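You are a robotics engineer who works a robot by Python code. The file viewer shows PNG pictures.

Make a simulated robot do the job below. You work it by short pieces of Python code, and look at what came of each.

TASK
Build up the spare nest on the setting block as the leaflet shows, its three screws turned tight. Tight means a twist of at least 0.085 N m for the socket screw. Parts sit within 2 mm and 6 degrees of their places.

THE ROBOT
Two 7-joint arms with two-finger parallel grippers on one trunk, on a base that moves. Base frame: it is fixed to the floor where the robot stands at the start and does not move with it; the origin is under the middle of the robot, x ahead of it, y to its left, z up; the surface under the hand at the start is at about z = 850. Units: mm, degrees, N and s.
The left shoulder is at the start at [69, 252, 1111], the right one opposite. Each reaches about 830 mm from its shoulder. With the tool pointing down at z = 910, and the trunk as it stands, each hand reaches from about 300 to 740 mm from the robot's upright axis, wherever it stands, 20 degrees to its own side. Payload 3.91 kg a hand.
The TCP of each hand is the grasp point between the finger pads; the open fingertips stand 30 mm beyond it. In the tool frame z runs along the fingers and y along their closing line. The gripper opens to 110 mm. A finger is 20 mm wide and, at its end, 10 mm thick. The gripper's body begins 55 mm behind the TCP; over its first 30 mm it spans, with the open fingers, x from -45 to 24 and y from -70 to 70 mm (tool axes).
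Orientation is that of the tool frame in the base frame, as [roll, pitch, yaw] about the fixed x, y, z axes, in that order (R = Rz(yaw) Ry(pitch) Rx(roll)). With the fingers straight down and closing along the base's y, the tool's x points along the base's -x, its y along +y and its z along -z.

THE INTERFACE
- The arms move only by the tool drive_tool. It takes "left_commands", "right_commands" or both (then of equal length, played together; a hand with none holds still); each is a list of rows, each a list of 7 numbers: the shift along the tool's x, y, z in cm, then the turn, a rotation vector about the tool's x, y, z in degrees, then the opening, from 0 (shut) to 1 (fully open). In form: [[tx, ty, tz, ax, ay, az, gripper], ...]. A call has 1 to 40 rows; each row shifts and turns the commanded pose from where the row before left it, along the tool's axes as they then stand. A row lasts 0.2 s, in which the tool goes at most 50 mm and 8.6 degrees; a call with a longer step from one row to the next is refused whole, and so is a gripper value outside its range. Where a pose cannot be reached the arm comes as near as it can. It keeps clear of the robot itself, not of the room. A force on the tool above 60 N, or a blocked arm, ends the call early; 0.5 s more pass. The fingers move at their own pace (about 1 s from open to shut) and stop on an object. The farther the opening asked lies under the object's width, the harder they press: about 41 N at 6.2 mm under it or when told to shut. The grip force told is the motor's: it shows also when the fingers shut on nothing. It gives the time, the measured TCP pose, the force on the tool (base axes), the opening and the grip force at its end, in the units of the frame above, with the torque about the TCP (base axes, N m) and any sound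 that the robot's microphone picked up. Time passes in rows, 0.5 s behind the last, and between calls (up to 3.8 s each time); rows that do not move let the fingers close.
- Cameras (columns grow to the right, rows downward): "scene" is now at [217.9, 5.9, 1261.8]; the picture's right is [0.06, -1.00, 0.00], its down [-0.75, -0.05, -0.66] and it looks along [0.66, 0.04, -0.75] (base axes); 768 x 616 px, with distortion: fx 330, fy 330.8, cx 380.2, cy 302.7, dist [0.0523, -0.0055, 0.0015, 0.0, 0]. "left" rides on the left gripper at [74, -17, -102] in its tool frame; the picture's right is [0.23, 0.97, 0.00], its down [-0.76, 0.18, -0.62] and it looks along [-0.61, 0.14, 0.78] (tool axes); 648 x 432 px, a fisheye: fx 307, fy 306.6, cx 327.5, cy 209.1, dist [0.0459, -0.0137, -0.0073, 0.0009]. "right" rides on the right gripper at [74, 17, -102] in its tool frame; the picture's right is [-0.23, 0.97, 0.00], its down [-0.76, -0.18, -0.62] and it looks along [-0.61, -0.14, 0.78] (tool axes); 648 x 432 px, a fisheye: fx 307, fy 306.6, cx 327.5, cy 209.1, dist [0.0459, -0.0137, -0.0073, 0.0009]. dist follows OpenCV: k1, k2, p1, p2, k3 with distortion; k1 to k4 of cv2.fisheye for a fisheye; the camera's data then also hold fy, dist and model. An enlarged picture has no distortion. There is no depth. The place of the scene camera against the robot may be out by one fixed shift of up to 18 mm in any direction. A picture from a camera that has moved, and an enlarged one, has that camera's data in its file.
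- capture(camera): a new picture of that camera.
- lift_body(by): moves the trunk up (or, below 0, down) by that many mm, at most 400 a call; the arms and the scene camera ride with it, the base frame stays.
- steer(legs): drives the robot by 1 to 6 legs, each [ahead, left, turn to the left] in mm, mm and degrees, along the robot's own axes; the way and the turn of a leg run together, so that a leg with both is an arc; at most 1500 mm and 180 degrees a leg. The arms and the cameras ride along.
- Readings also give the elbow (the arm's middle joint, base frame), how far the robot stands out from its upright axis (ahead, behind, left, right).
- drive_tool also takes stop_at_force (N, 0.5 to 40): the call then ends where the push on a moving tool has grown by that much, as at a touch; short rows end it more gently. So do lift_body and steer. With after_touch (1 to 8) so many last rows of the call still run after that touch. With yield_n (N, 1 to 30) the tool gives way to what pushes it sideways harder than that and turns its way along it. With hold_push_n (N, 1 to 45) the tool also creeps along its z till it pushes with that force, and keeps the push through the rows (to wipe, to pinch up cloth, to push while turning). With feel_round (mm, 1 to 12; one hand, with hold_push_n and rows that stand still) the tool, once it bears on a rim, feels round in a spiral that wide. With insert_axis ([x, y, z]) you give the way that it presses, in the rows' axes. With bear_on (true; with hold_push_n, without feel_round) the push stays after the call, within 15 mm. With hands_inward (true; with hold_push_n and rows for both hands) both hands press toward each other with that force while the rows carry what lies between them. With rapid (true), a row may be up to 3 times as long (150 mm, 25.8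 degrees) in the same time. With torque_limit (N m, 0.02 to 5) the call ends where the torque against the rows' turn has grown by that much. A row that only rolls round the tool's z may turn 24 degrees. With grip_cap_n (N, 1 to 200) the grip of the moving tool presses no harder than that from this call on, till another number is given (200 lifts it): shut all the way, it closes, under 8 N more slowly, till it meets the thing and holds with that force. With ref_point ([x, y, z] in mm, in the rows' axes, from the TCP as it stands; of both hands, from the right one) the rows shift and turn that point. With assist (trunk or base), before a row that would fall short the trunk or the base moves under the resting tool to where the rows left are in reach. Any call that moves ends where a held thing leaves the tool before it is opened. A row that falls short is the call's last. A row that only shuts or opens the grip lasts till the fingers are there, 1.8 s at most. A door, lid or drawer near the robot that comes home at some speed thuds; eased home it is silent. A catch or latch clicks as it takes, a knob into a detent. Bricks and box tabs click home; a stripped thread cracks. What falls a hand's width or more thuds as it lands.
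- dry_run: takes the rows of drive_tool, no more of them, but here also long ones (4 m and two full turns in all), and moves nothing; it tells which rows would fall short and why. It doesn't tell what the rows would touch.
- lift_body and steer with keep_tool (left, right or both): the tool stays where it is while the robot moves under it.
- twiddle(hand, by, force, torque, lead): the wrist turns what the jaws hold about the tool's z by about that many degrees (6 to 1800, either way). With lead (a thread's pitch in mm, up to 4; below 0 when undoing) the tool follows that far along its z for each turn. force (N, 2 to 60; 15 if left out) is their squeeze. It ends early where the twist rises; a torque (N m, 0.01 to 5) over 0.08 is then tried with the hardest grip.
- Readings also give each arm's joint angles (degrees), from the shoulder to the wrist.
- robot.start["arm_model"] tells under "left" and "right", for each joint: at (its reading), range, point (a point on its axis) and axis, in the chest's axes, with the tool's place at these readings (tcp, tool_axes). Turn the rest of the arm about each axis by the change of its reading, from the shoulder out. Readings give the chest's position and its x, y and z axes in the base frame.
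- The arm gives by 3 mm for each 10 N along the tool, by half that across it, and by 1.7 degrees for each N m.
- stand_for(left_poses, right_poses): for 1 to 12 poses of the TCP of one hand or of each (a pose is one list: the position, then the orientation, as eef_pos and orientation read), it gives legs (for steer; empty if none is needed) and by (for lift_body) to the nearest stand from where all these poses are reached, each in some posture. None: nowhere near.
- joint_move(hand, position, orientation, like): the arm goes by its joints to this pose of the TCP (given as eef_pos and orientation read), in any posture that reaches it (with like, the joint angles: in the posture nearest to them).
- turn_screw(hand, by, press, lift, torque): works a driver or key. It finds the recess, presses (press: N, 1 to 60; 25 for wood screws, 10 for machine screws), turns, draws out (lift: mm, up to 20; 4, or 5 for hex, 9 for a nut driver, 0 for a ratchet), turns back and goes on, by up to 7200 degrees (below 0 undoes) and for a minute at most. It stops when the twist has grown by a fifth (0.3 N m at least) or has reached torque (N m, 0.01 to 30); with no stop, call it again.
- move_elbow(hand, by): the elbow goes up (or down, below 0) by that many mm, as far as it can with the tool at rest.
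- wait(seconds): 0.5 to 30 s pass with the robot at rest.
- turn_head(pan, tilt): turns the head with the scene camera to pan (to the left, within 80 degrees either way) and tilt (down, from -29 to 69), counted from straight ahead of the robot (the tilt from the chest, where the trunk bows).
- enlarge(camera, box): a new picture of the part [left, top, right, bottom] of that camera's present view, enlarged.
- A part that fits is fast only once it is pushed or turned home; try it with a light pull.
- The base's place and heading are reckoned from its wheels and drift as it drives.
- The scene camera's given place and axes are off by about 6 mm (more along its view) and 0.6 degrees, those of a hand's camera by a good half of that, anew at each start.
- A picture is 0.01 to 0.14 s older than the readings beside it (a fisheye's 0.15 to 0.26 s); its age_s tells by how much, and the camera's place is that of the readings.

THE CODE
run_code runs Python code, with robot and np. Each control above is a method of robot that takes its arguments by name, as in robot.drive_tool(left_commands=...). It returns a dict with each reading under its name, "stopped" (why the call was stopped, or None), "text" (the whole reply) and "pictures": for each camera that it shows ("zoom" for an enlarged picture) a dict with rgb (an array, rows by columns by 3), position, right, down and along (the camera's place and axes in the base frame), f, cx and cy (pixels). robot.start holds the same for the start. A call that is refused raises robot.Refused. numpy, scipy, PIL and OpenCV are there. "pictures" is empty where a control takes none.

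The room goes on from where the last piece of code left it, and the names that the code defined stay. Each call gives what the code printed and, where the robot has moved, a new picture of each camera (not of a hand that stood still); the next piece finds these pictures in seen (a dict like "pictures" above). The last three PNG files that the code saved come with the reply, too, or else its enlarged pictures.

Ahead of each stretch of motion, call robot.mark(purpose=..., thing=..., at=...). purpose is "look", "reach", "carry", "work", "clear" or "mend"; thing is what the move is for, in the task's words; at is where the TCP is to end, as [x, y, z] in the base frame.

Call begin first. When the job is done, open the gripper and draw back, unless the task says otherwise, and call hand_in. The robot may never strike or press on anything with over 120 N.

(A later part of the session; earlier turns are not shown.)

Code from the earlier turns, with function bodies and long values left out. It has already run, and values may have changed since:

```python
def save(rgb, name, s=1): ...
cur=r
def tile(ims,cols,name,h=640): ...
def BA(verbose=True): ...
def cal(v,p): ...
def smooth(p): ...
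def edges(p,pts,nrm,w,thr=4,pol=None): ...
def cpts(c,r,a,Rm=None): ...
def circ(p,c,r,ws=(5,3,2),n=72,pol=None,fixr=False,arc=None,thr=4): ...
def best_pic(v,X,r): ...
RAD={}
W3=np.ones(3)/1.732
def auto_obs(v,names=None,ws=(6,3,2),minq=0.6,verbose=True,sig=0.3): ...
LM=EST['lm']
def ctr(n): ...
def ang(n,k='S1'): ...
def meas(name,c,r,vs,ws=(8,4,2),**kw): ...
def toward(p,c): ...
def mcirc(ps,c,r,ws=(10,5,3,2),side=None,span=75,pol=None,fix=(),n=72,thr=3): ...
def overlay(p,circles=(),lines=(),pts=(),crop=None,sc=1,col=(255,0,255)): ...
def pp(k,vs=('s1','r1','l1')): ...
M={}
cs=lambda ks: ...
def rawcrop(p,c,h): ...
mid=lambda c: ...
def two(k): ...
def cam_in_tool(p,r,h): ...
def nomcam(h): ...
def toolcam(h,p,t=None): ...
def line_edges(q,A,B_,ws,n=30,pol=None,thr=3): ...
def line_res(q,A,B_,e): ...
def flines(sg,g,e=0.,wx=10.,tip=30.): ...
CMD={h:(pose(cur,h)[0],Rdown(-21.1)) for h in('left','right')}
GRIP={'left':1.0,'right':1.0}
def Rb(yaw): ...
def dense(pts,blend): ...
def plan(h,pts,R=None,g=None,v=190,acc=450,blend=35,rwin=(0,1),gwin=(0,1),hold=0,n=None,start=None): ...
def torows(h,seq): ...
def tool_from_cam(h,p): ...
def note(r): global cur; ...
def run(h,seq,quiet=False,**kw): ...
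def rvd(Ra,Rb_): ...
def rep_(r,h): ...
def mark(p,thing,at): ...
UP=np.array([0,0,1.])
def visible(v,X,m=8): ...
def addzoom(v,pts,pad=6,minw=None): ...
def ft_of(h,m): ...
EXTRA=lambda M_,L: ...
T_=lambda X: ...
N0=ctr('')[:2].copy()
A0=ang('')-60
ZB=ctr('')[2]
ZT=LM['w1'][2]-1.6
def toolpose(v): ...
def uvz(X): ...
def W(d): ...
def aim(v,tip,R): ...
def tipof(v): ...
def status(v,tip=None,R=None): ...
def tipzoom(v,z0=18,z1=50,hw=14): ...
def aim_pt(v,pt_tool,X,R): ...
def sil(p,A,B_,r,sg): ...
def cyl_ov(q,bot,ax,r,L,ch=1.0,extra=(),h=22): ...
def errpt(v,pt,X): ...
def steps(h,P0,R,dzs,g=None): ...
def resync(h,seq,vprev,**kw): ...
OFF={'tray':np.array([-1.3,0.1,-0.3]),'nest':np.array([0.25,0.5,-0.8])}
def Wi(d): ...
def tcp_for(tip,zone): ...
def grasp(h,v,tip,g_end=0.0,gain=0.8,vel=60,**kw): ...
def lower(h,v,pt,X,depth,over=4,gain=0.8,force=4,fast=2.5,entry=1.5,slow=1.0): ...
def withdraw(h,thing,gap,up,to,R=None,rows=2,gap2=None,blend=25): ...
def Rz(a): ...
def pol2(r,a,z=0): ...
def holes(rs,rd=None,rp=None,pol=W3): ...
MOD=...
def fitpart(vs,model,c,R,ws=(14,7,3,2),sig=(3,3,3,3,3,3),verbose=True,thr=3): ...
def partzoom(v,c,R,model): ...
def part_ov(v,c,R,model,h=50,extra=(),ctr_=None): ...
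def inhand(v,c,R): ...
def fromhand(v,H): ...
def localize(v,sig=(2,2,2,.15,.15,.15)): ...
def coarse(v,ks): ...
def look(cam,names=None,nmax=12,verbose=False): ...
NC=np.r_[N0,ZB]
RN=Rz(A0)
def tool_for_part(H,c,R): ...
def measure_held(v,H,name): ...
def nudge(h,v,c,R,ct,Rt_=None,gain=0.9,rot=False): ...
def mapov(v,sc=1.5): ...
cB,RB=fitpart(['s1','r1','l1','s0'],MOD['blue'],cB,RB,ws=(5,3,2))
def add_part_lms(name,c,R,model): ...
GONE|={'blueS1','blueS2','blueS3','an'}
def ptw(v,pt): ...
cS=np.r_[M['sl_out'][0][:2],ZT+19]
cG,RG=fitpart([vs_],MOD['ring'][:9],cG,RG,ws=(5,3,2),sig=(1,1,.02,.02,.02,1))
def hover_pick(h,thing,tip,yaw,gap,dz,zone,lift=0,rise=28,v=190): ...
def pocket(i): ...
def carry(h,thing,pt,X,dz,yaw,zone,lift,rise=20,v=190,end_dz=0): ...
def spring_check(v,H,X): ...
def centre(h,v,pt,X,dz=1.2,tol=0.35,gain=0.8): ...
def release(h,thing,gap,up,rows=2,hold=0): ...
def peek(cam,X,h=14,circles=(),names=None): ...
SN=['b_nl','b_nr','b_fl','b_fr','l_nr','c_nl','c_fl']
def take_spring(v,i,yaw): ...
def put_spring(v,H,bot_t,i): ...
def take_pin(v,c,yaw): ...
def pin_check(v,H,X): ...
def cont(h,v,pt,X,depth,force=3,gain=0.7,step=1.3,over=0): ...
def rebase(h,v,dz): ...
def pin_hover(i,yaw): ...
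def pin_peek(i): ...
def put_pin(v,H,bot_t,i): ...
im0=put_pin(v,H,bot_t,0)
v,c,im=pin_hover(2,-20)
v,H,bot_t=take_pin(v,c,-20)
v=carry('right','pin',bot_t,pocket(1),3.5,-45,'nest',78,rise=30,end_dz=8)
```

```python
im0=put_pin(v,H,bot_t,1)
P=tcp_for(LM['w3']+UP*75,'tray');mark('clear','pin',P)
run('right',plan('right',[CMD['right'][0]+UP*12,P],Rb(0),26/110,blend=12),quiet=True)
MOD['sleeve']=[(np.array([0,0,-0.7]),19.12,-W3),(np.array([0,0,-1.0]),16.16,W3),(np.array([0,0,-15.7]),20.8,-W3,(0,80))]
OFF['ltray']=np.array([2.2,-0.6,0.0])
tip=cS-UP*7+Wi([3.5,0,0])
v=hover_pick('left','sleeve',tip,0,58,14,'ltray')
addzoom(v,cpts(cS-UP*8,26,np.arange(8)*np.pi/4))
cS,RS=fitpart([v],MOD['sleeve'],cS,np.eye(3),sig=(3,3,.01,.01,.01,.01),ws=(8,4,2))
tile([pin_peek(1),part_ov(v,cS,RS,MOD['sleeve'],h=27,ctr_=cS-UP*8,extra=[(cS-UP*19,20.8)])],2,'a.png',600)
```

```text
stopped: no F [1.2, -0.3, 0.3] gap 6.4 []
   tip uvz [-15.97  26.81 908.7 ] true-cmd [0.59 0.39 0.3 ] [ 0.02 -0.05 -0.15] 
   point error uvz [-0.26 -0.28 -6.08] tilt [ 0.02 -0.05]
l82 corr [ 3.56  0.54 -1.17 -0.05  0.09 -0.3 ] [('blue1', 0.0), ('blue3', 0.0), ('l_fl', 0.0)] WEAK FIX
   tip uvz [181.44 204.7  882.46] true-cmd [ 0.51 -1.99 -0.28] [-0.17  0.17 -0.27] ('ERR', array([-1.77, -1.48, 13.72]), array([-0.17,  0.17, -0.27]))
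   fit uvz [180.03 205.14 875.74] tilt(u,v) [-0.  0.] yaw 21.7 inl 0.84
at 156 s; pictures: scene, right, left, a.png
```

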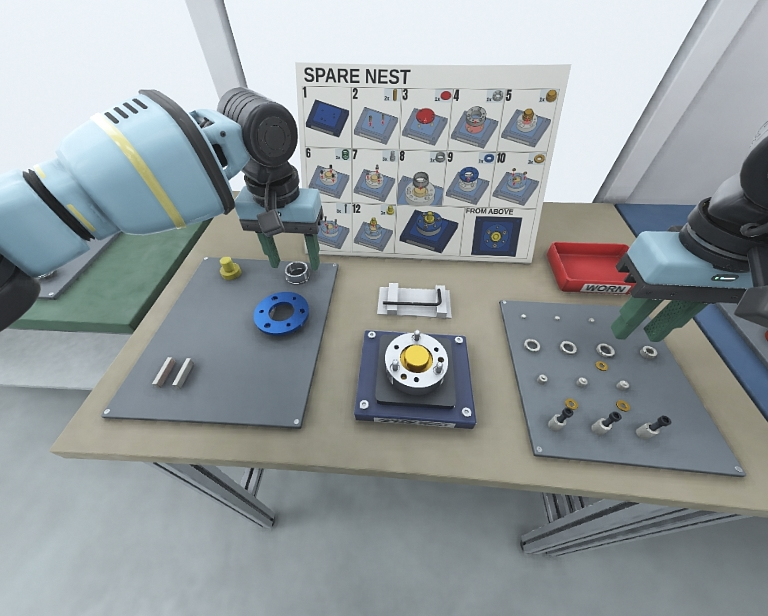

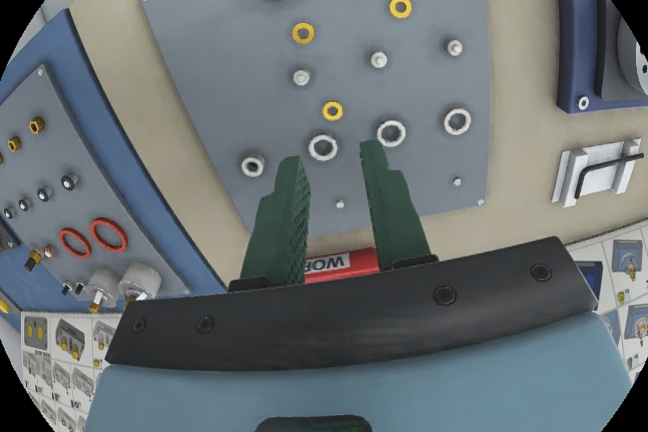

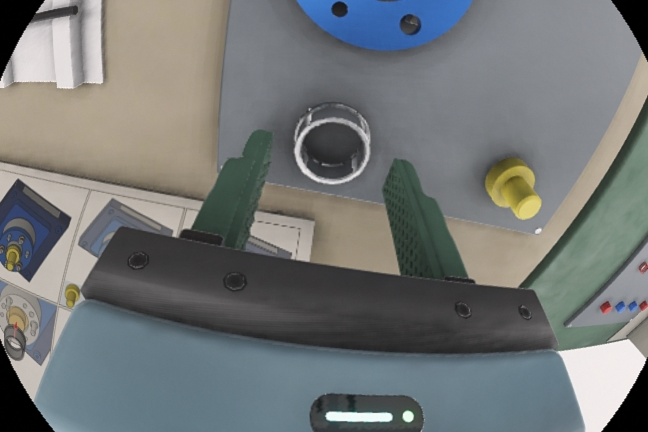

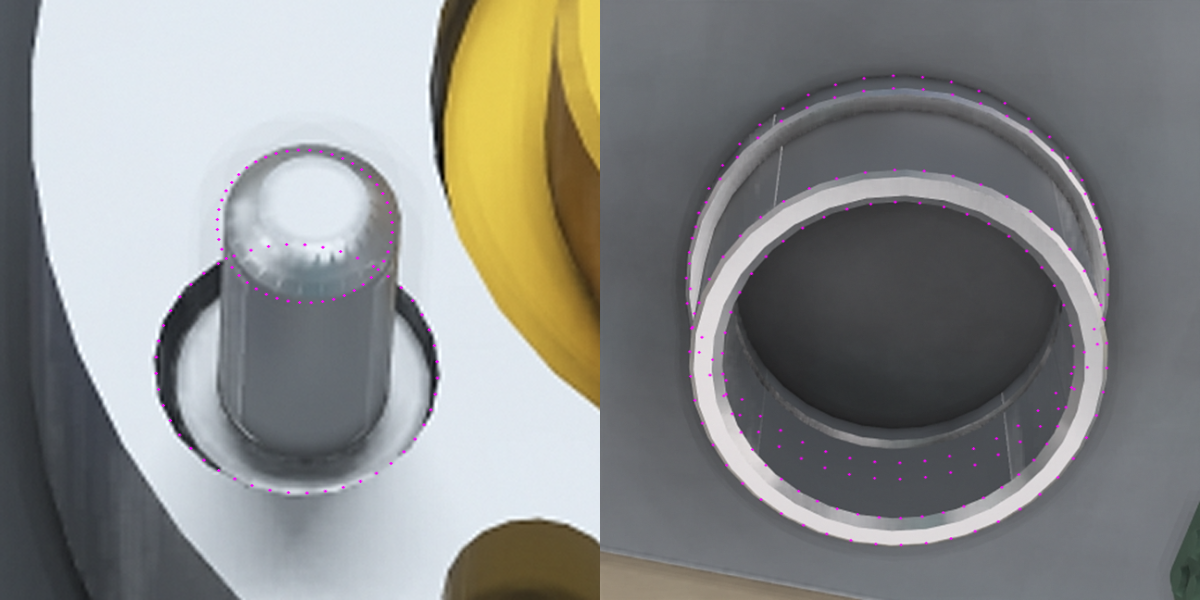

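```python
tip=cS-UP*7+Wi([3.5,0,0])
v=grasp('left',v,tip,grip_cap_n=25);status(v,tip,Rb(0))
addzoom(v,cpts(cS-UP*8,26,np.arange(8)*np.pi/4))
cS,RS=fitpart([v],MOD['sleeve'],cS,np.eye(3),sig=(3,3,.3,.01,.01,.01),ws=(8,4,2));H=inhand(v,cS,RS);print(H[0])
assert 36<cur['left_finger_gap']<39
vs_=look('scene',SN);cA=np.r_[N0,ZB+30.05];addzoom(vs_,cpts(cG,42,np.arange(8)*np.pi/4))
cG,RG=fitpart([vs_],MOD['ring'][:5]+MOD['ring'][8:9],cG,RG,ws=(5,3,2),sig=(1,1,.02,.02,.02,1));add_part_lms('rn',cG,RG,MOD['ring'][:8])
addzoom(vs_,cpts(cA,20,np.arange(8)*np.pi/4),minw=50);cA,_=fitpart([vs_],MOD['anvil'][:2],cA,np.eye(3),sig=(2,2,.01,.01,.01,.01),ws=(5,3,2))
bot_t=H[0]+H[1]@np.array([0,0,-19.]);OFF['lnest']=np.array([0.4,-0.3,0.0])
X=np.r_[(cA[:2]+cG[:2])/2,cA[2]]
v=carry('left','sleeve',bot_t,X,4,0,'lnest',80,rise=24,end_dz=12)
c,R_=fromhand(v,H);addzoom(v,cpts(c-UP*8,26,np.arange(8)*np.pi/4))
c2,R2=fitpart([v],MOD['sleeve'],c,R_,sig=(1,1,.02,.5,.5,.01),ws=(5,3,2));print('slip',W(c2-c),W(rvd(R2,R_)))
save(part_ov(v,c,R_,MOD['sleeve'],h=30,ctr_=c-UP*15,extra=[(cG,21.1),(cA,14.75),(c-R_[:,2]*19,20.8)]),'a.png')
```

```text
t 158.3 stopped None
  left [835.6, 195.3, 899.7] [-180.0, 0.0, 158.3] F [0.2, -0.2, -0.2] T [0.01, -0.01, 0.0] gap 37.1 gf 24.0 q [111.7, 23.0, -80.7, 65.4, 81.3, -93.1, 41.0]
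   left_mean force [0.26, -0.09, -0.01]
   right_mean force [0.27, 0.01, -0.15]
   read-cmd [-3.76 -1.18  0.69] [-0.  0.  0.]
l84 corr [ 2.22  0.03 -1.37 -0.1   0.07 -0.29] [('blue3', 0.01), ('l_fr', 0.01), ('l_fl', 0.01)] WEAK FIX
   tip uvz [183.28 204.87 868.32] true-cmd [ 0.67 -2.18 -0.7 ] [-0.14  0.13 -0.24] ('ERR', array([-0.25, -0.27, -0.42]), array([-0.14,  0.13, -0.24]))
   fit uvz [180.06 204.9  875.78] tilt(u,v) [0. 0.] yaw 21.7 inl 0.86
[ 3.24 -0.01 22.54]
   fit uvz [ -0.12   0.29 901.46] tilt(u,v) [-0.12 -0.02] yaw 0.24 inl 0.98
   fit uvz [  0.02   0.03 908.57] tilt(u,v) [-0. -0.] yaw 21.7 inl 0.73
   tip uvz [  1.45  -0.07 924.44] true-cmd [-1.21 -0.42  0.33] [-0.13  0.16 -0.27] 
   point error uvz [-1.72 -0.2   4.34] tilt [-0.13  0.16]
   fit uvz [ -1.74  -0.04 931.9 ] tilt(u,v) [0.05 0.19] yaw 21.67 inl 0.65
slip [ 0.03  0.   -0.01] [0.04 0.16 0.  ]
at 161 s; pictures: scene, left, a.png
```

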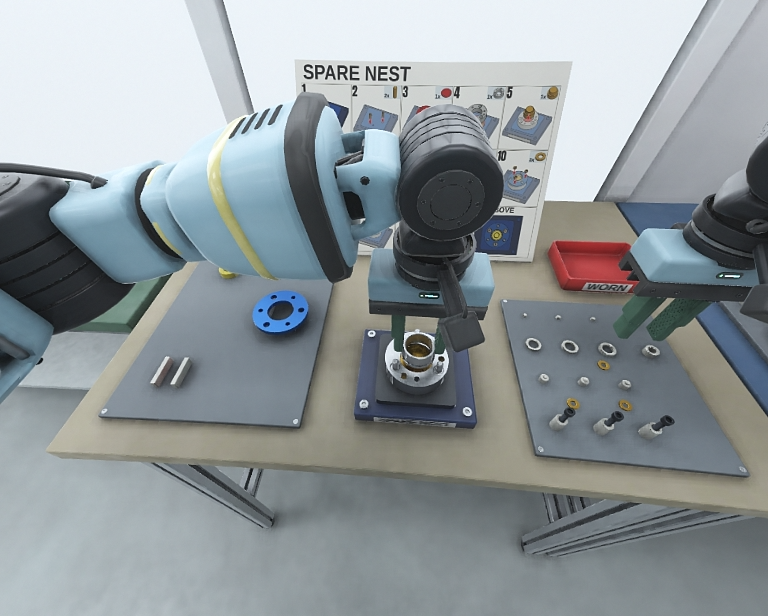

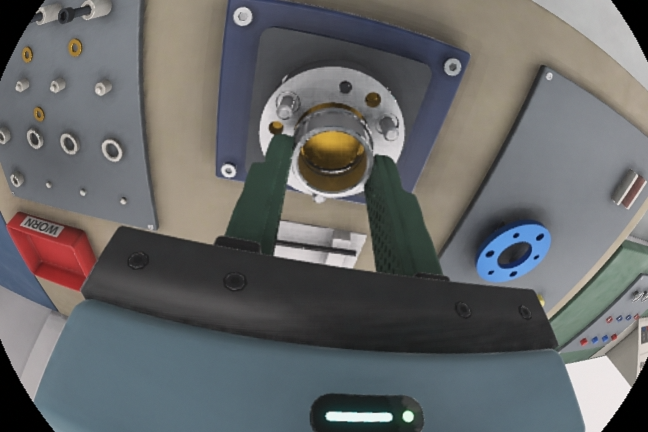

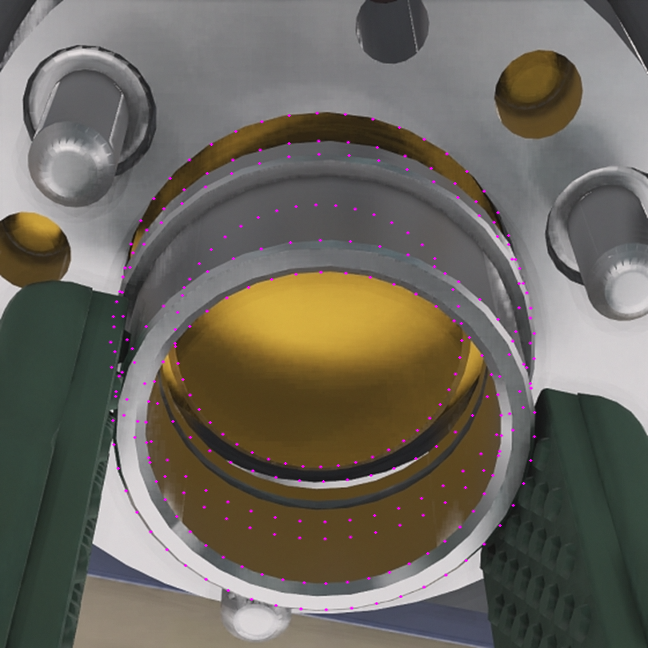

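```python
v=centre('left',v,bot_t,X,dz=1.3,tol=0.3,gain=0.8)
v=lower('left',v,bot_t,X,12.0,gain=0.6,force=5,entry=2,over=3,fast=1.6)
c,R_=fromhand(v,H);addzoom(v,cpts(c-UP*8,26,np.arange(8)*np.pi/4))
c2,R2=fitpart([v],MOD['sleeve'][:2],c,R_,sig=(1,1,.3,.5,.5,.01),ws=(5,3,2));print('slip',W(c2-c),W(rvd(R2,R_)),'top',c2[2]-ZB)
save(part_ov(v,c,R_,MOD['sleeve'],h=30,ctr_=c-UP*8,extra=[(cG,21.1)]),'a.png',0.8)
```

```text
tip uvz [  3.19  -0.24 921.61] true-cmd [-0.87 -0.74  0.54] [-0.16  0.12 -0.27] 
   point error uvz [ 0.03 -0.38  1.5 ] tilt [-0.16  0.12]
stopped: stopped in row 14 (left hand): the force F [0.1, 0.0, 1.1] gap 37.1 []
   tip uvz [  3.35  -0.03 909.  ] true-cmd [-0.68 -0.74  0.54] [-0.2   0.14 -0.25] 
   point error uvz [  0.18  -0.18 -11.11] tilt [-0.2   0.14]
   fit uvz [  0.2    0.01 916.33] tilt(u,v) [-0.09  0.05] yaw 21.69 inl 0.57
slip [ 0.07  0.01 -0.13] [-0.03  0.04 -0.  ] top 37.81728222044467
at 165 s; pictures: scene, left, a.png
```

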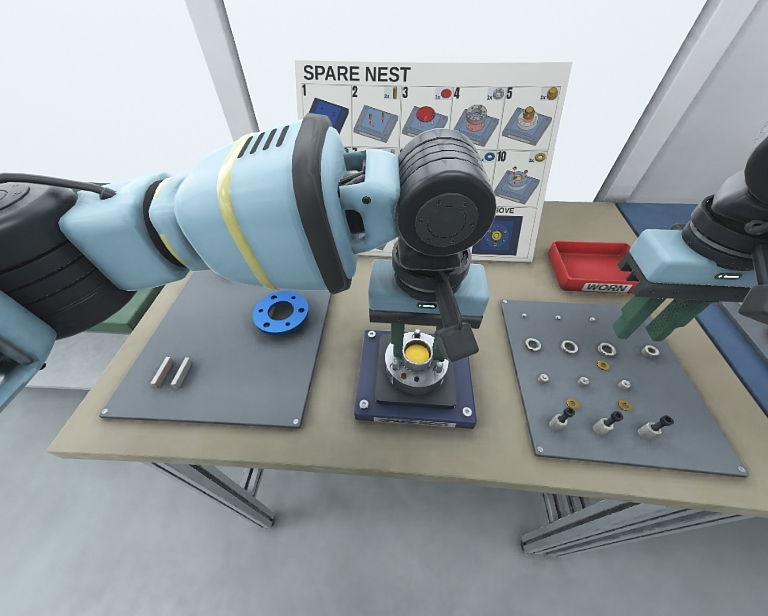

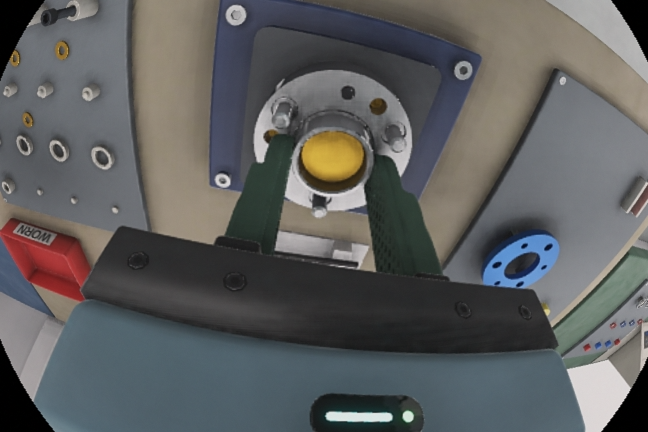

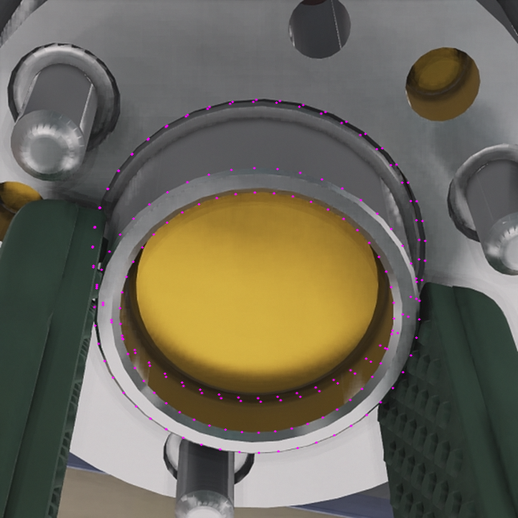

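```python
Pc,Rc=CMD['left'];mark('work','sleeve',Pc-UP*1)
seq=steps('left',Pc,Rc,[0.8,0.8,0.8,0,0,0])
r=run('left',seq);v=look('left');status(v)
c,R_=fromhand(v,H);addzoom(v,cpts(c-UP*8,26,np.arange(8)*np.pi/4))
c2,R2=fitpart([v],MOD['sleeve'][:2],c,R_,sig=(1,1,.3,.5,.5,.01),ws=(5,3,2));print('slip',W(c2-c),W(rvd(R2,R_)),'top',c2[2]-ZB)
```

```text
t 166.6 stopped None
  left [593.8, 69.5, 940.4] [-180.0, 0.0, 158.3] F [1.0, 0.3, 5.2] T [0.02, 0.01, -0.02] gap 37.1 gf 23.4 q [115.1, 8.4, -81.9, 94.9, 86.7, -97.6, 85.4]
   left_mean force [0.5, 0.47, 4.88]
   right_mean force [0.34, -0.03, -0.32]
   read-cmd [-3.34 -1.34  4.34] [-0.  0.  0.]
   tip uvz [  3.33  -0.04 908.96] true-cmd [-0.72 -0.73  2.9 ] [-0.23  0.11 -0.25] 
   fit uvz [  0.17   0.01 916.29] tilt(u,v) [-0.13  0.02] yaw 21.69 inl 0.57
slip [ 0.07  0.01 -0.12] [-0.03  0.04 -0.  ] top 37.77808817249786
at 167 s; pictures: scene, a.png
```

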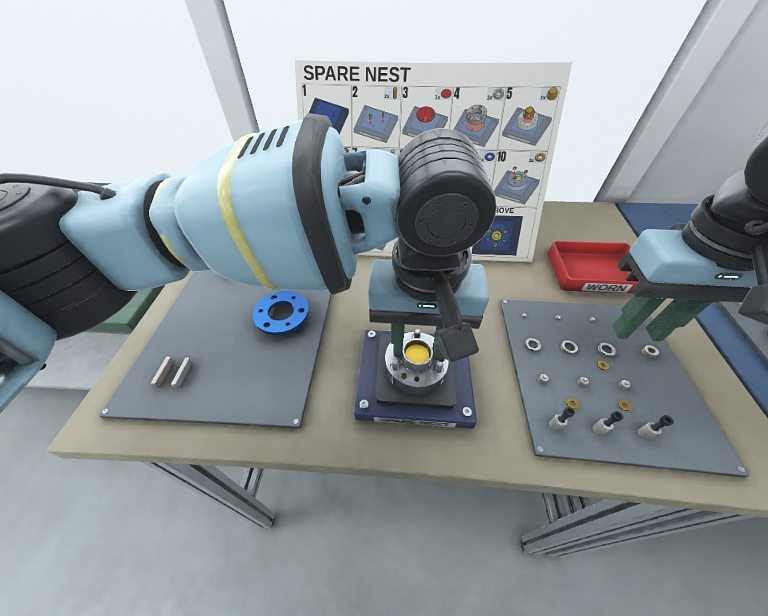

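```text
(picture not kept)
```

```python
cSl=c2.copy()
Pc,Rc=CMD['left'];mark('clear','sleeve',Pc+UP*26)
seq=[(Pc+UP*1.8,Rc,44/110),(Pc+UP*2,Rc,52/110)];GRIP['left']=52/110
seq+=plan('left',[Pc+UP*26],v=90,acc=300,start=(Pc+UP*2,Rc));GRIP['left']=0
run('left',seq,quiet=True,grip_cap_n=200)
OFF['ltray']=np.array([1.2,-1.0,0.0])
tip=cB-UP*6
v=hover_pick('left','blue cover',tip,15,100,14,'ltray',lift=8,rise=50)
partzoom(v,cB,RB,MOD['blue']);cB2,RB2=fitpart([v],MOD['blue'],cB,RB,ws=(7,3,2))
save(part_ov(v,cB2,RB2,MOD['blue'],h=54),'a.png',0.8)
```

```text
tip uvz [ 83.89 204.68 883.01] true-cmd [ 0.15 -1.35 -0.27] [-0.14  0.26 -0.15] ('ERR', array([-1.18, -0.42, 13.73]), array([-0.14,  0.26, -0.15]))
   fit uvz [ 85.14 205.14 875.17] tilt(u,v) [0.44 0.12] yaw 35.02 inl 0.81
at 170 s; pictures: scene, left, a.png
```

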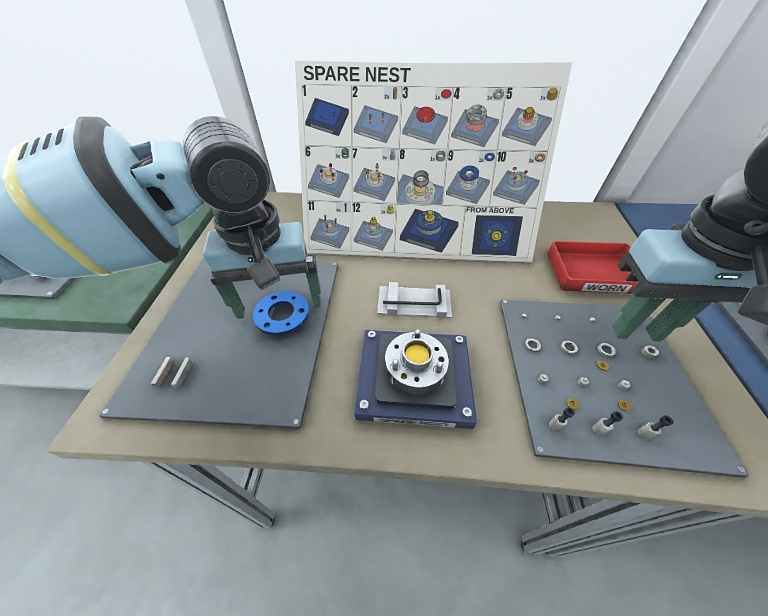

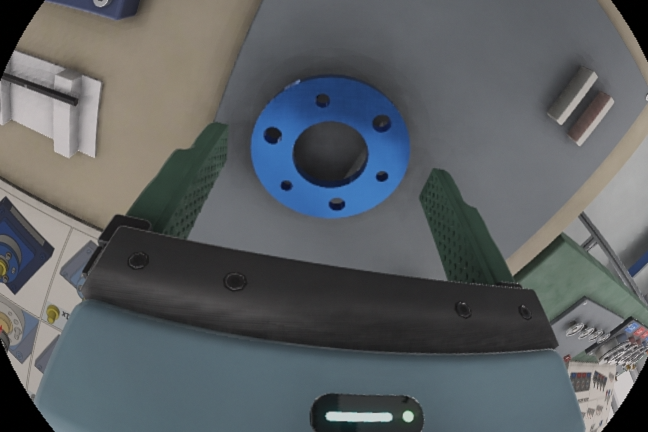

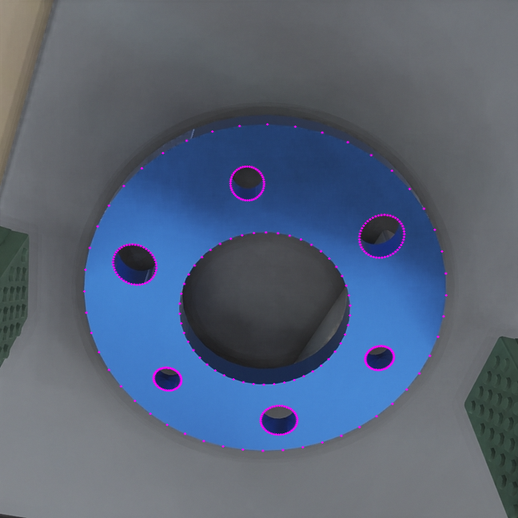

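```python
vs_=look('scene',SN);addzoom(vs_,cpts(cG+UP*7,42,np.arange(8)*np.pi/4))
cG,RG=fitpart([vs_],MOD['ring'][:5]+MOD['ring'][8:9],cG,RG,ws=(5,3,2),sig=(1,1,.02,.02,.02,1))
cSl,_=fitpart([vs_],MOD['sleeve'][:2],cSl,np.eye(3),ws=(5,3,2),sig=(1,1,.02,.02,.02,.01))
for i in range(3):
    c=pocket(i)+UP*14.3;addzoom(vs_,cpts(c,8,np.arange(8)*np.pi/4),minw=50)
    c,_=fitpart([vs_],[(np.array([0,0,-1.5]),3.95,None,(180,100))],c,np.eye(3),ws=(6,3,2),sig=(1,1,.02,.02,.02,.01),verbose=False);print('pin',i,W(c-NC-RN@pol2(31,(0,120,-120)[i])))
tip=cB2-UP*5.5
v=grasp('left',v,tip);status(v,tip,Rb(15))
GONE|={k for k in RAD if k.startswith('blue')}
partzoom(v,cB2,RB2,MOD['blue']);cB2,RB2=fitpart([v],MOD['blue'],cB2,RB2,ws=(9,4,2));H=inhand(v,cB2,RB2);print(H[0])
assert 79<cur['left_finger_gap']<83
XT=np.r_[(cSl[:2]+N0)/2,cSl[2]]
Pw,Rw=tool_for_part(H,XT+UP*(4+6.9),RN)
Pt,Rt=toolpose(v);Pc,Rc=CMD['left'];P=Pw-Wi([-0.3,-0.6,0.3]);R=Rw@Rt.T@Rc
mark('carry','blue cover',P-UP*19)
run('left',plan('left',[Pc+UP*70,P+UP*20,P],R,blend=26,rwin=(.15,.9),v=170,hold=2),quiet=True)
v=look('left');status(v)
cB2,RB2,H=measure_held(v,H,'blue')
save(part_ov(v,cB2,RB2,MOD['blue'],h=50,extra=[(cSl-UP*.7,19.12)]),'a.png')
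```

```text
fit uvz [ -0.16   0.21 901.46] tilt(u,v) [-0.11 -0.01] yaw 0.22 inl 0.98
   fit uvz [  0.14  -0.09 916.29] tilt(u,v) [0. 0.] yaw 21.7 inl 0.58
pin 0 [-0.4  -0.13 37.25]
pin 1 [-0.11 -0.15 37.18]
pin 2 [ 0.33 -0.18 37.29]
t 172.3 stopped None
  left [745.6, 231.4, 900.7] [-180.0, -0.1, 173.3] F [-0.8, -0.8, -0.7] T [0.0, 0.01, 0.02] gap 81.0 gf 40.8 q [109.6, 35.6, -80.1, 95.8, 82.9, -95.0, 73.5]
   left_mean force [-0.2, -0.14, -0.08]
   right_mean force [0.18, 0.06, 0.19]
   read-cmd [-2.64 -0.64  0.76] [0.01 0.1  0.  ]
   tip uvz [ 85.44 205.25 869.67] true-cmd [ 0.66 -1.12 -0.26] [-0.2   0.17 -0.25] ('ERR', array([0.31, 0.11, 0.01]), array([-0.2 ,  0.17, -0.25]))
   fit uvz [ 85.21 205.16 875.  ] tilt(u,v) [0.49 0.02] yaw 35.03 inl 0.72
[ 0.26 -0.04 24.67]
   tip uvz [ -0.17  -1.4  922.53] true-cmd [-0.86 -1.66  0.97] [-0.42  0.06 -0.16] 
   fit uvz [ -0.44  -1.25 928.01] tilt(u,v) [-0.35 -0.06] yaw 0.06 inl 0.67
   in hand [ 0.3  -0.04 24.52] slip [ 0.04  0.   -0.15] [0.04 0.13 0.03]
at 175 s; pictures: scene, left, a.png
```

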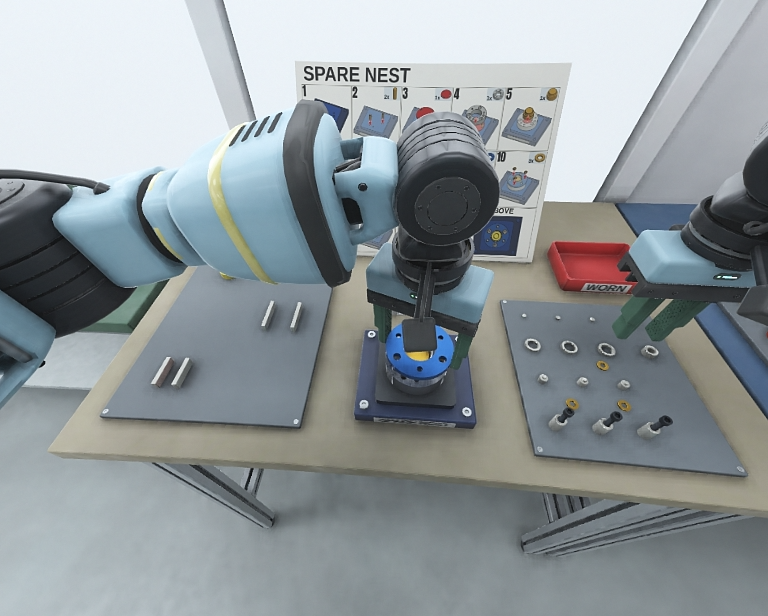

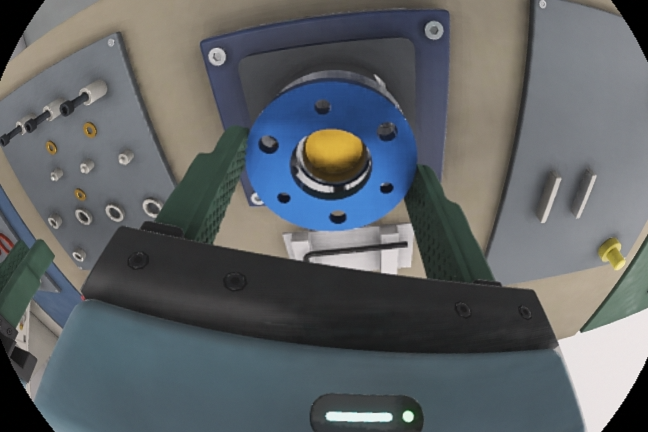

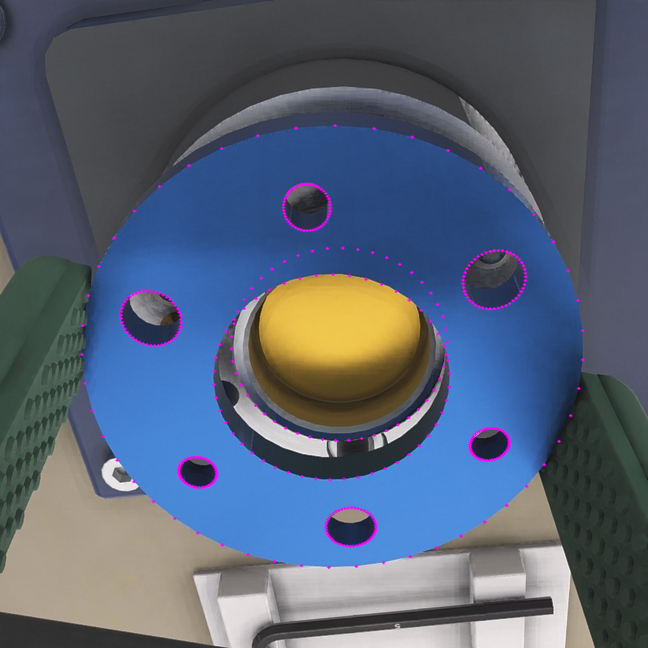

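```python
bot_t=H[0]+H[1]@np.array([0,0,-6.9])
v=centre('left',v,bot_t,XT,dz=1.3,tol=0.3,gain=0.8)
v=lower('left',v,bot_t,XT,XT[2]-cG[2],gain=0.6,force=5,entry=3,over=3,fast=1.8)
cB2,RB2,H=measure_held(v,H,'blue');print('top',cB2[2]-ZB)
save(part_ov(v,cB2,RB2,MOD['blue'],h=50,extra=[(cSl-UP*.7,19.12)]),'a.png')
```

```text
tip uvz [  1.05  -0.04 918.78] true-cmd [-0.02 -1.29  0.74] [-0.43  0.1  -0.11] 
   point error uvz [0.72 0.12 1.07] tilt [-0.43  0.1 ]
   tip uvz [ -0.08  -0.   918.4 ] true-cmd [-0.57 -1.17  0.35] [-0.42  0.09 -0.13] 
   point error uvz [-0.41  0.15  0.68] tilt [-0.42  0.09]
stopped: stopped in row 16 (left hand): the force F [0.2, -0.9, 1.7] gap 81.0 []
   tip uvz [  0.32  -0.24 902.92] true-cmd [-0.43 -1.35  0.35] [-0.36  0.08 -0.12] 
   point error uvz [ -0.01  -0.08 -14.8 ] tilt [-0.36  0.08]
   fit uvz [  0.05  -0.1  908.3 ] tilt(u,v) [-0.28 -0.33] yaw 0.11 inl 0.55
   in hand [ 0.3  -0.05 24.62] slip [ 0.   -0.01  0.09] [-0.1  -0.28  0.  ]
top 29.78735981568184
at 181 s; pictures: scene, left, a.png
```

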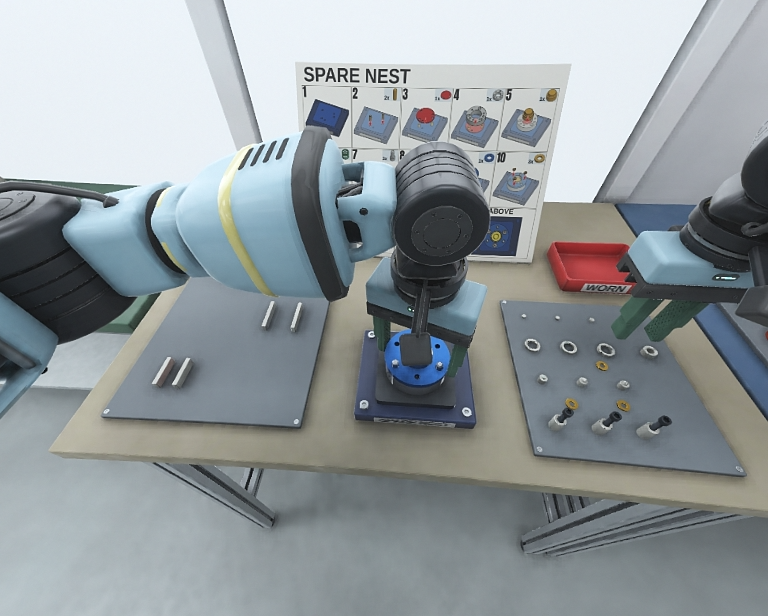

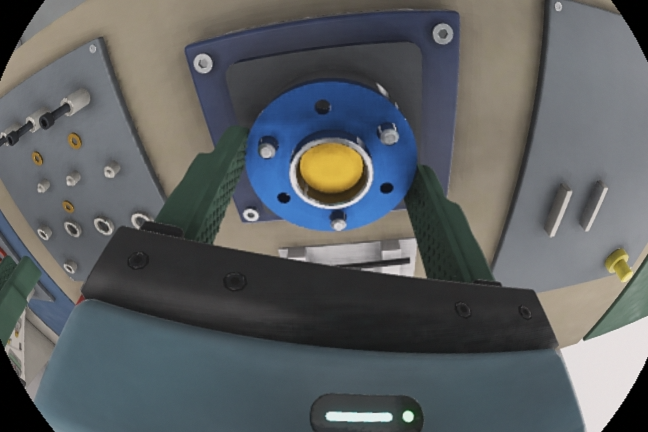

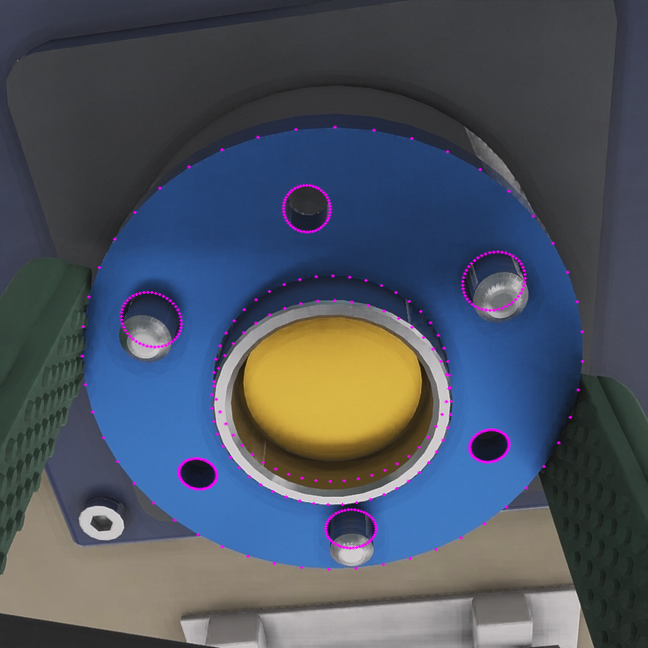

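```python
cP=np.r_[(M['pl_sh'][0][:2]+M['pl_top'][0][:2])/2,ZT+34]
withdraw('left','blue cover',98,45,tcp_for(cP+UP*55,'ltray'),Rb(0),gap2=40)
GONE|={k for k in RAD if k.startswith('rn')}
vs_=look('scene',SN);addzoom(vs_,cpts(cB2,44,np.arange(8)*np.pi/4))
MOD['cov']=MOD['blue'][:3]+[MOD['blue'][6]]
cC,RC=fitpart([vs_],MOD['cov'],np.r_[cB2[:2],ZB+29.85],Rz(A0+0.1),ws=(5,3,2),sig=(1,1,.05,.05,.05,1))
add_part_lms('cv',cC,RC,MOD['cov'])
OFF['tray']=np.array([-2.0,-0.3,-1.5])
YW=np.array([-.8,-.5,.1])
MOD['washer']=[(np.array([0,0,0.]),6.9,YW),(np.array([0,0,0.]),3.3,-YW)]
tip=np.r_[LM['w3'][:2],ZT]+Wi([-4,0,0])
v=hover_pick('right','washer',tip,0,24,9,'tray')
p=tipzoom(v,30,45);cw,_=fitpart([v],MOD['washer'],LM['w3'],np.eye(3),sig=(2,2,.01,.01,.01,.01),ws=(7,3,2))
save(overlay(p,[(cw,6.9),(cw,3.3),(cw-UP*1.6,7)],crop=(cw,11)),'a.png')
```

```text
fit uvz [  0.04  -0.18 908.34] tilt(u,v) [0.   0.02] yaw 0.15 inl 0.98
   tip uvz [  30.19 -257.13  865.52] true-cmd [-2.53 -0.62 -1.72] [-0.21  0.16 -0.45] ('ERR', array([-0.62, -0.43,  8.78]), array([-0.21,  0.16, -0.45]))
   fit uvz [  34.67 -256.71  858.36] tilt(u,v) [-0. -0.] yaw 21.7 inl 0.4
at 186 s; pictures: scene, right, left, a.png
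```

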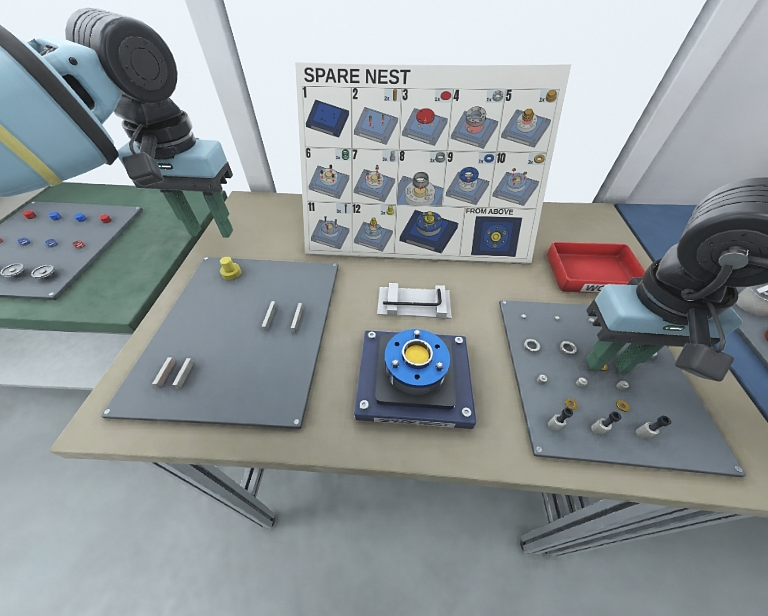

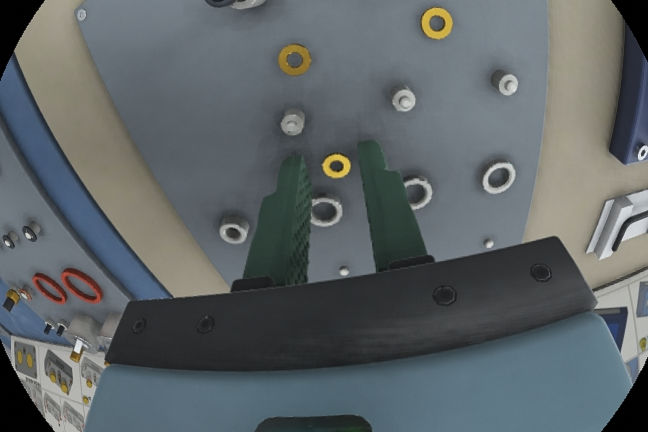

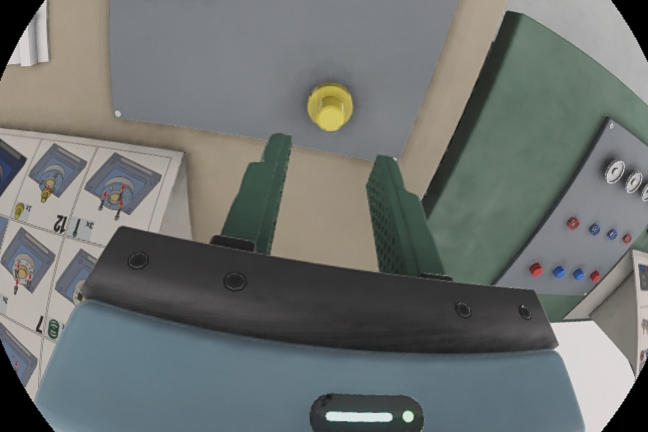

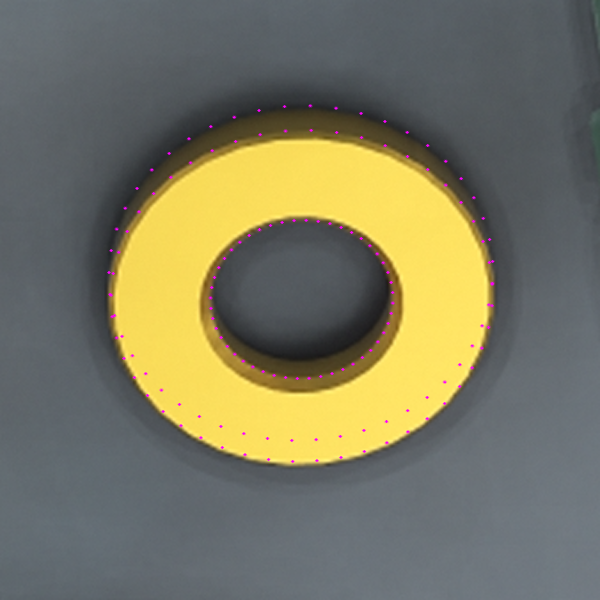

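```python
MOD['washer']=[(np.array([0,0,0.]),6.76,YW),(np.array([0,0,0.]),3.65,-YW)]
cw,_=fitpart([v],MOD['washer'],LM['w3'],np.eye(3),sig=(2,2,.01,.01,.01,.01),ws=(7,3,2))
def touch(h,v,tip,force=2.0,gain=0.7):
    d=np.array(tip)-tipof(v);Pc,Rc=CMD[h];P=Pc+np.r_[d[:2]*gain,0];Hh=-d[2]
    n=max(int(np.ceil((Hh-1.8)/2.2)),1);seq=steps(h,P,Rc,[(Hh-1.8)/n]*n+[0.6]*10)
    r=robot.drive_tool(**{h+'_commands':torows(h,seq)},stop_at_force=force);note(r)
    print('stopped:',(r['stopped'] or 'no')[:40],'F',r[h+'_contact_force'])
    if r['stopped']: v2=resync(h,seq,v)
    else: CMD[h]=(seq[-1][0].copy(),Rc);v2=look(h)
    print('   tip err',W(tipof(v2)-tip));return v2
tip=np.r_[cw[:2],ZT]+Wi([-4,0,0])
v=touch('right',v,tip)
p=tipzoom(v,24,34);c,_=fitpart([v],MOD['washer'],cw,np.eye(3),sig=(2,2,.01,.01,.01,.01),ws=(7,3,2));print(inhand(v,c,np.eye(3))[0])
save(overlay(p,[(c,6.76),(c,3.65)],crop=(c,18)),'a.png')
```

```text
fit uvz [  34.9  -256.77  858.36] tilt(u,v) [-0. -0.] yaw 21.7 inl 0.96
stopped: stopped in row 10 (right hand): the forc F [0.4, 0.9, 0.9]
   tip uvz [  31.31 -256.73  856.93] true-cmd [-1.93 -0.49 -1.72] [-0.18  0.15 -0.46] 
   tip err [0.4  0.03 0.19]
   fit uvz [  34.88 -256.76  858.36] tilt(u,v) [-0. -0.] yaw 21.7 inl 0.96
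[-3.57 -0.01 28.56]
at 189 s; pictures: scene, right, a.png
```

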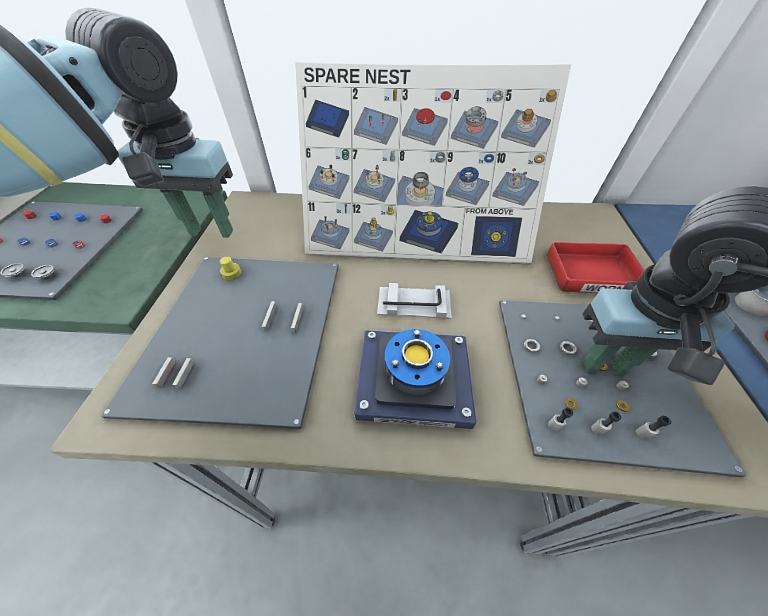

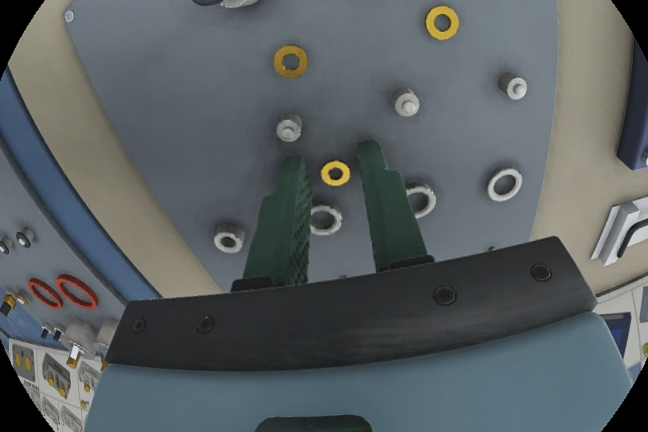

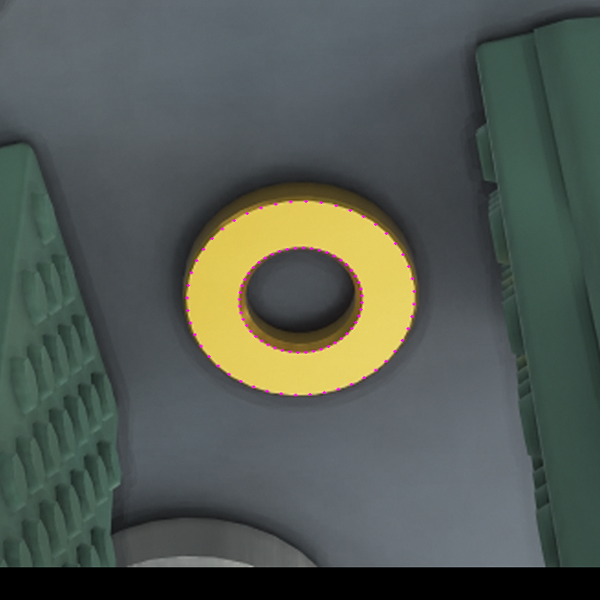

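```python
Pc,Rc=CMD['right'];GONE.add('w3')
run('right',[(Pc,Rc,0.0)]*3,grip_cap_n=7.5)
v=look('right');status(v)
p=tipzoom(v,24,34);c,Rw=fitpart([v],MOD['washer'],c,np.eye(3),sig=(2,2,.1,2,2,.01),ws=(7,3,2));H=inhand(v,c,Rw);print(H[0])
save(overlay(p,[(c,6.76,Rw),(c,3.65,Rw)],crop=(c,14)),'a.png')
```

```text
t 190.5 stopped None
  right [524.7, -179.5, 888.4] [-179.8, -0.2, 157.9] F [-0.2, -0.8, -0.7] T [-0.02, -0.03, 0.0] gap 12.8 gf 6.0 q [115.3, 57.3, -91.5, 110.6, -93.5, 86.7, -125.5]
   left_mean force [0.07, 0.06, -0.02]
   right_mean force [0.15, -0.02, 0.02]
   read-cmd [-4.54 -0.79 -0.25] [-0.11  0.26 -0.4 ]
   tip uvz [  31.31 -256.73  856.98] true-cmd [-1.93 -0.47 -1.67] [-0.21  0.12 -0.46] 
   fit uvz [  33.21 -256.76  858.39] tilt(u,v) [-0.29 -0.53] yaw 21.71 inl 0.82
[-1.9  -0.02 28.59]
at 191 s; pictures: scene, right, a.png
```

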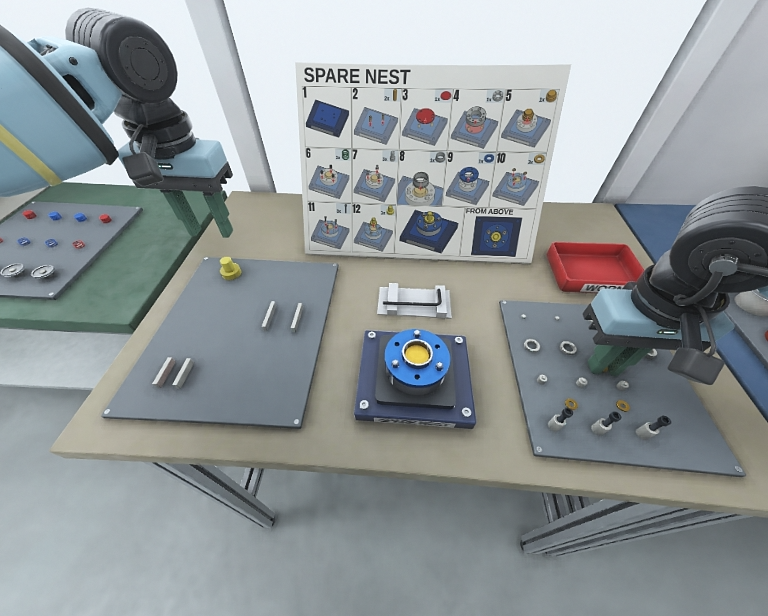

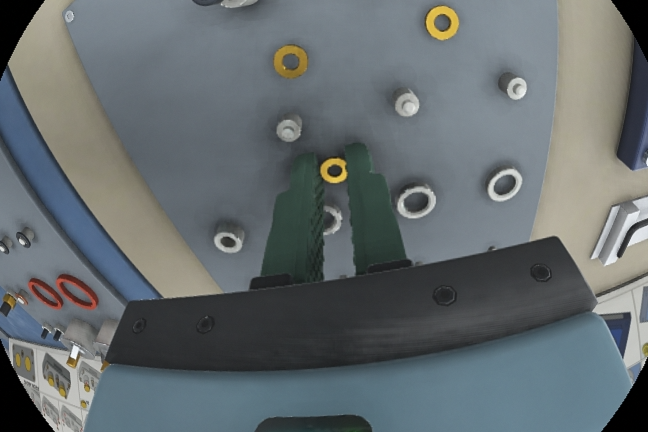

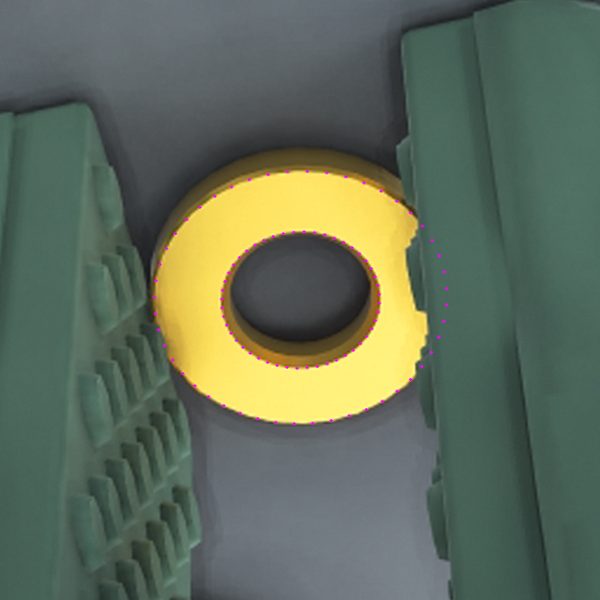

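```python
def hole(i): return LM['cv%d'%i]    # 0: 60 deg, 1: -60 deg, 2: 180 deg
bot_t=H[0]+np.array([0,0,1.6])
OFF['nest']=np.array([0.3,0.5,-1.7])
v=carry('right','washer',bot_t,hole(2),3.0,0,'nest',80,rise=27,v=170)
def washer_meas(v,H,X):
    c,R_=fromhand(v,H);p=tipzoom(v,24,36);c2,R2=fitpart([v],MOD['washer'],c,R_,sig=(2,2,.1,3,3,.01),ws=(7,3,2));H2=inhand(v,c2,R2);print('   slip',H2[0]-H[0])
    return H2,overlay(p,[(c2,6.76,R2),(c2,3.65,R2),(X,3.4)],crop=(c2,14))
H,im=washer_meas(v,H,hole(2));save(im,'a.png',0.8);print(cur['right_finger_gap'],cur['right_finger_force'])
```

```text
tip uvz [-31.46  -0.87 910.75] true-cmd [ 0.79  0.01 -2.48] [-0.25  0.17 -0.49] 
   point error uvz [ 0.4  -0.64  2.21] tilt [-0.25  0.17]
   fit uvz [-29.55  -0.89 912.19] tilt(u,v) [-0.14 -0.61] yaw 21.68 inl 0.86
   slip [-0.01  0.01 -0.03]
12.8 5.3
at 194 s; pictures: scene, right, a.png
```

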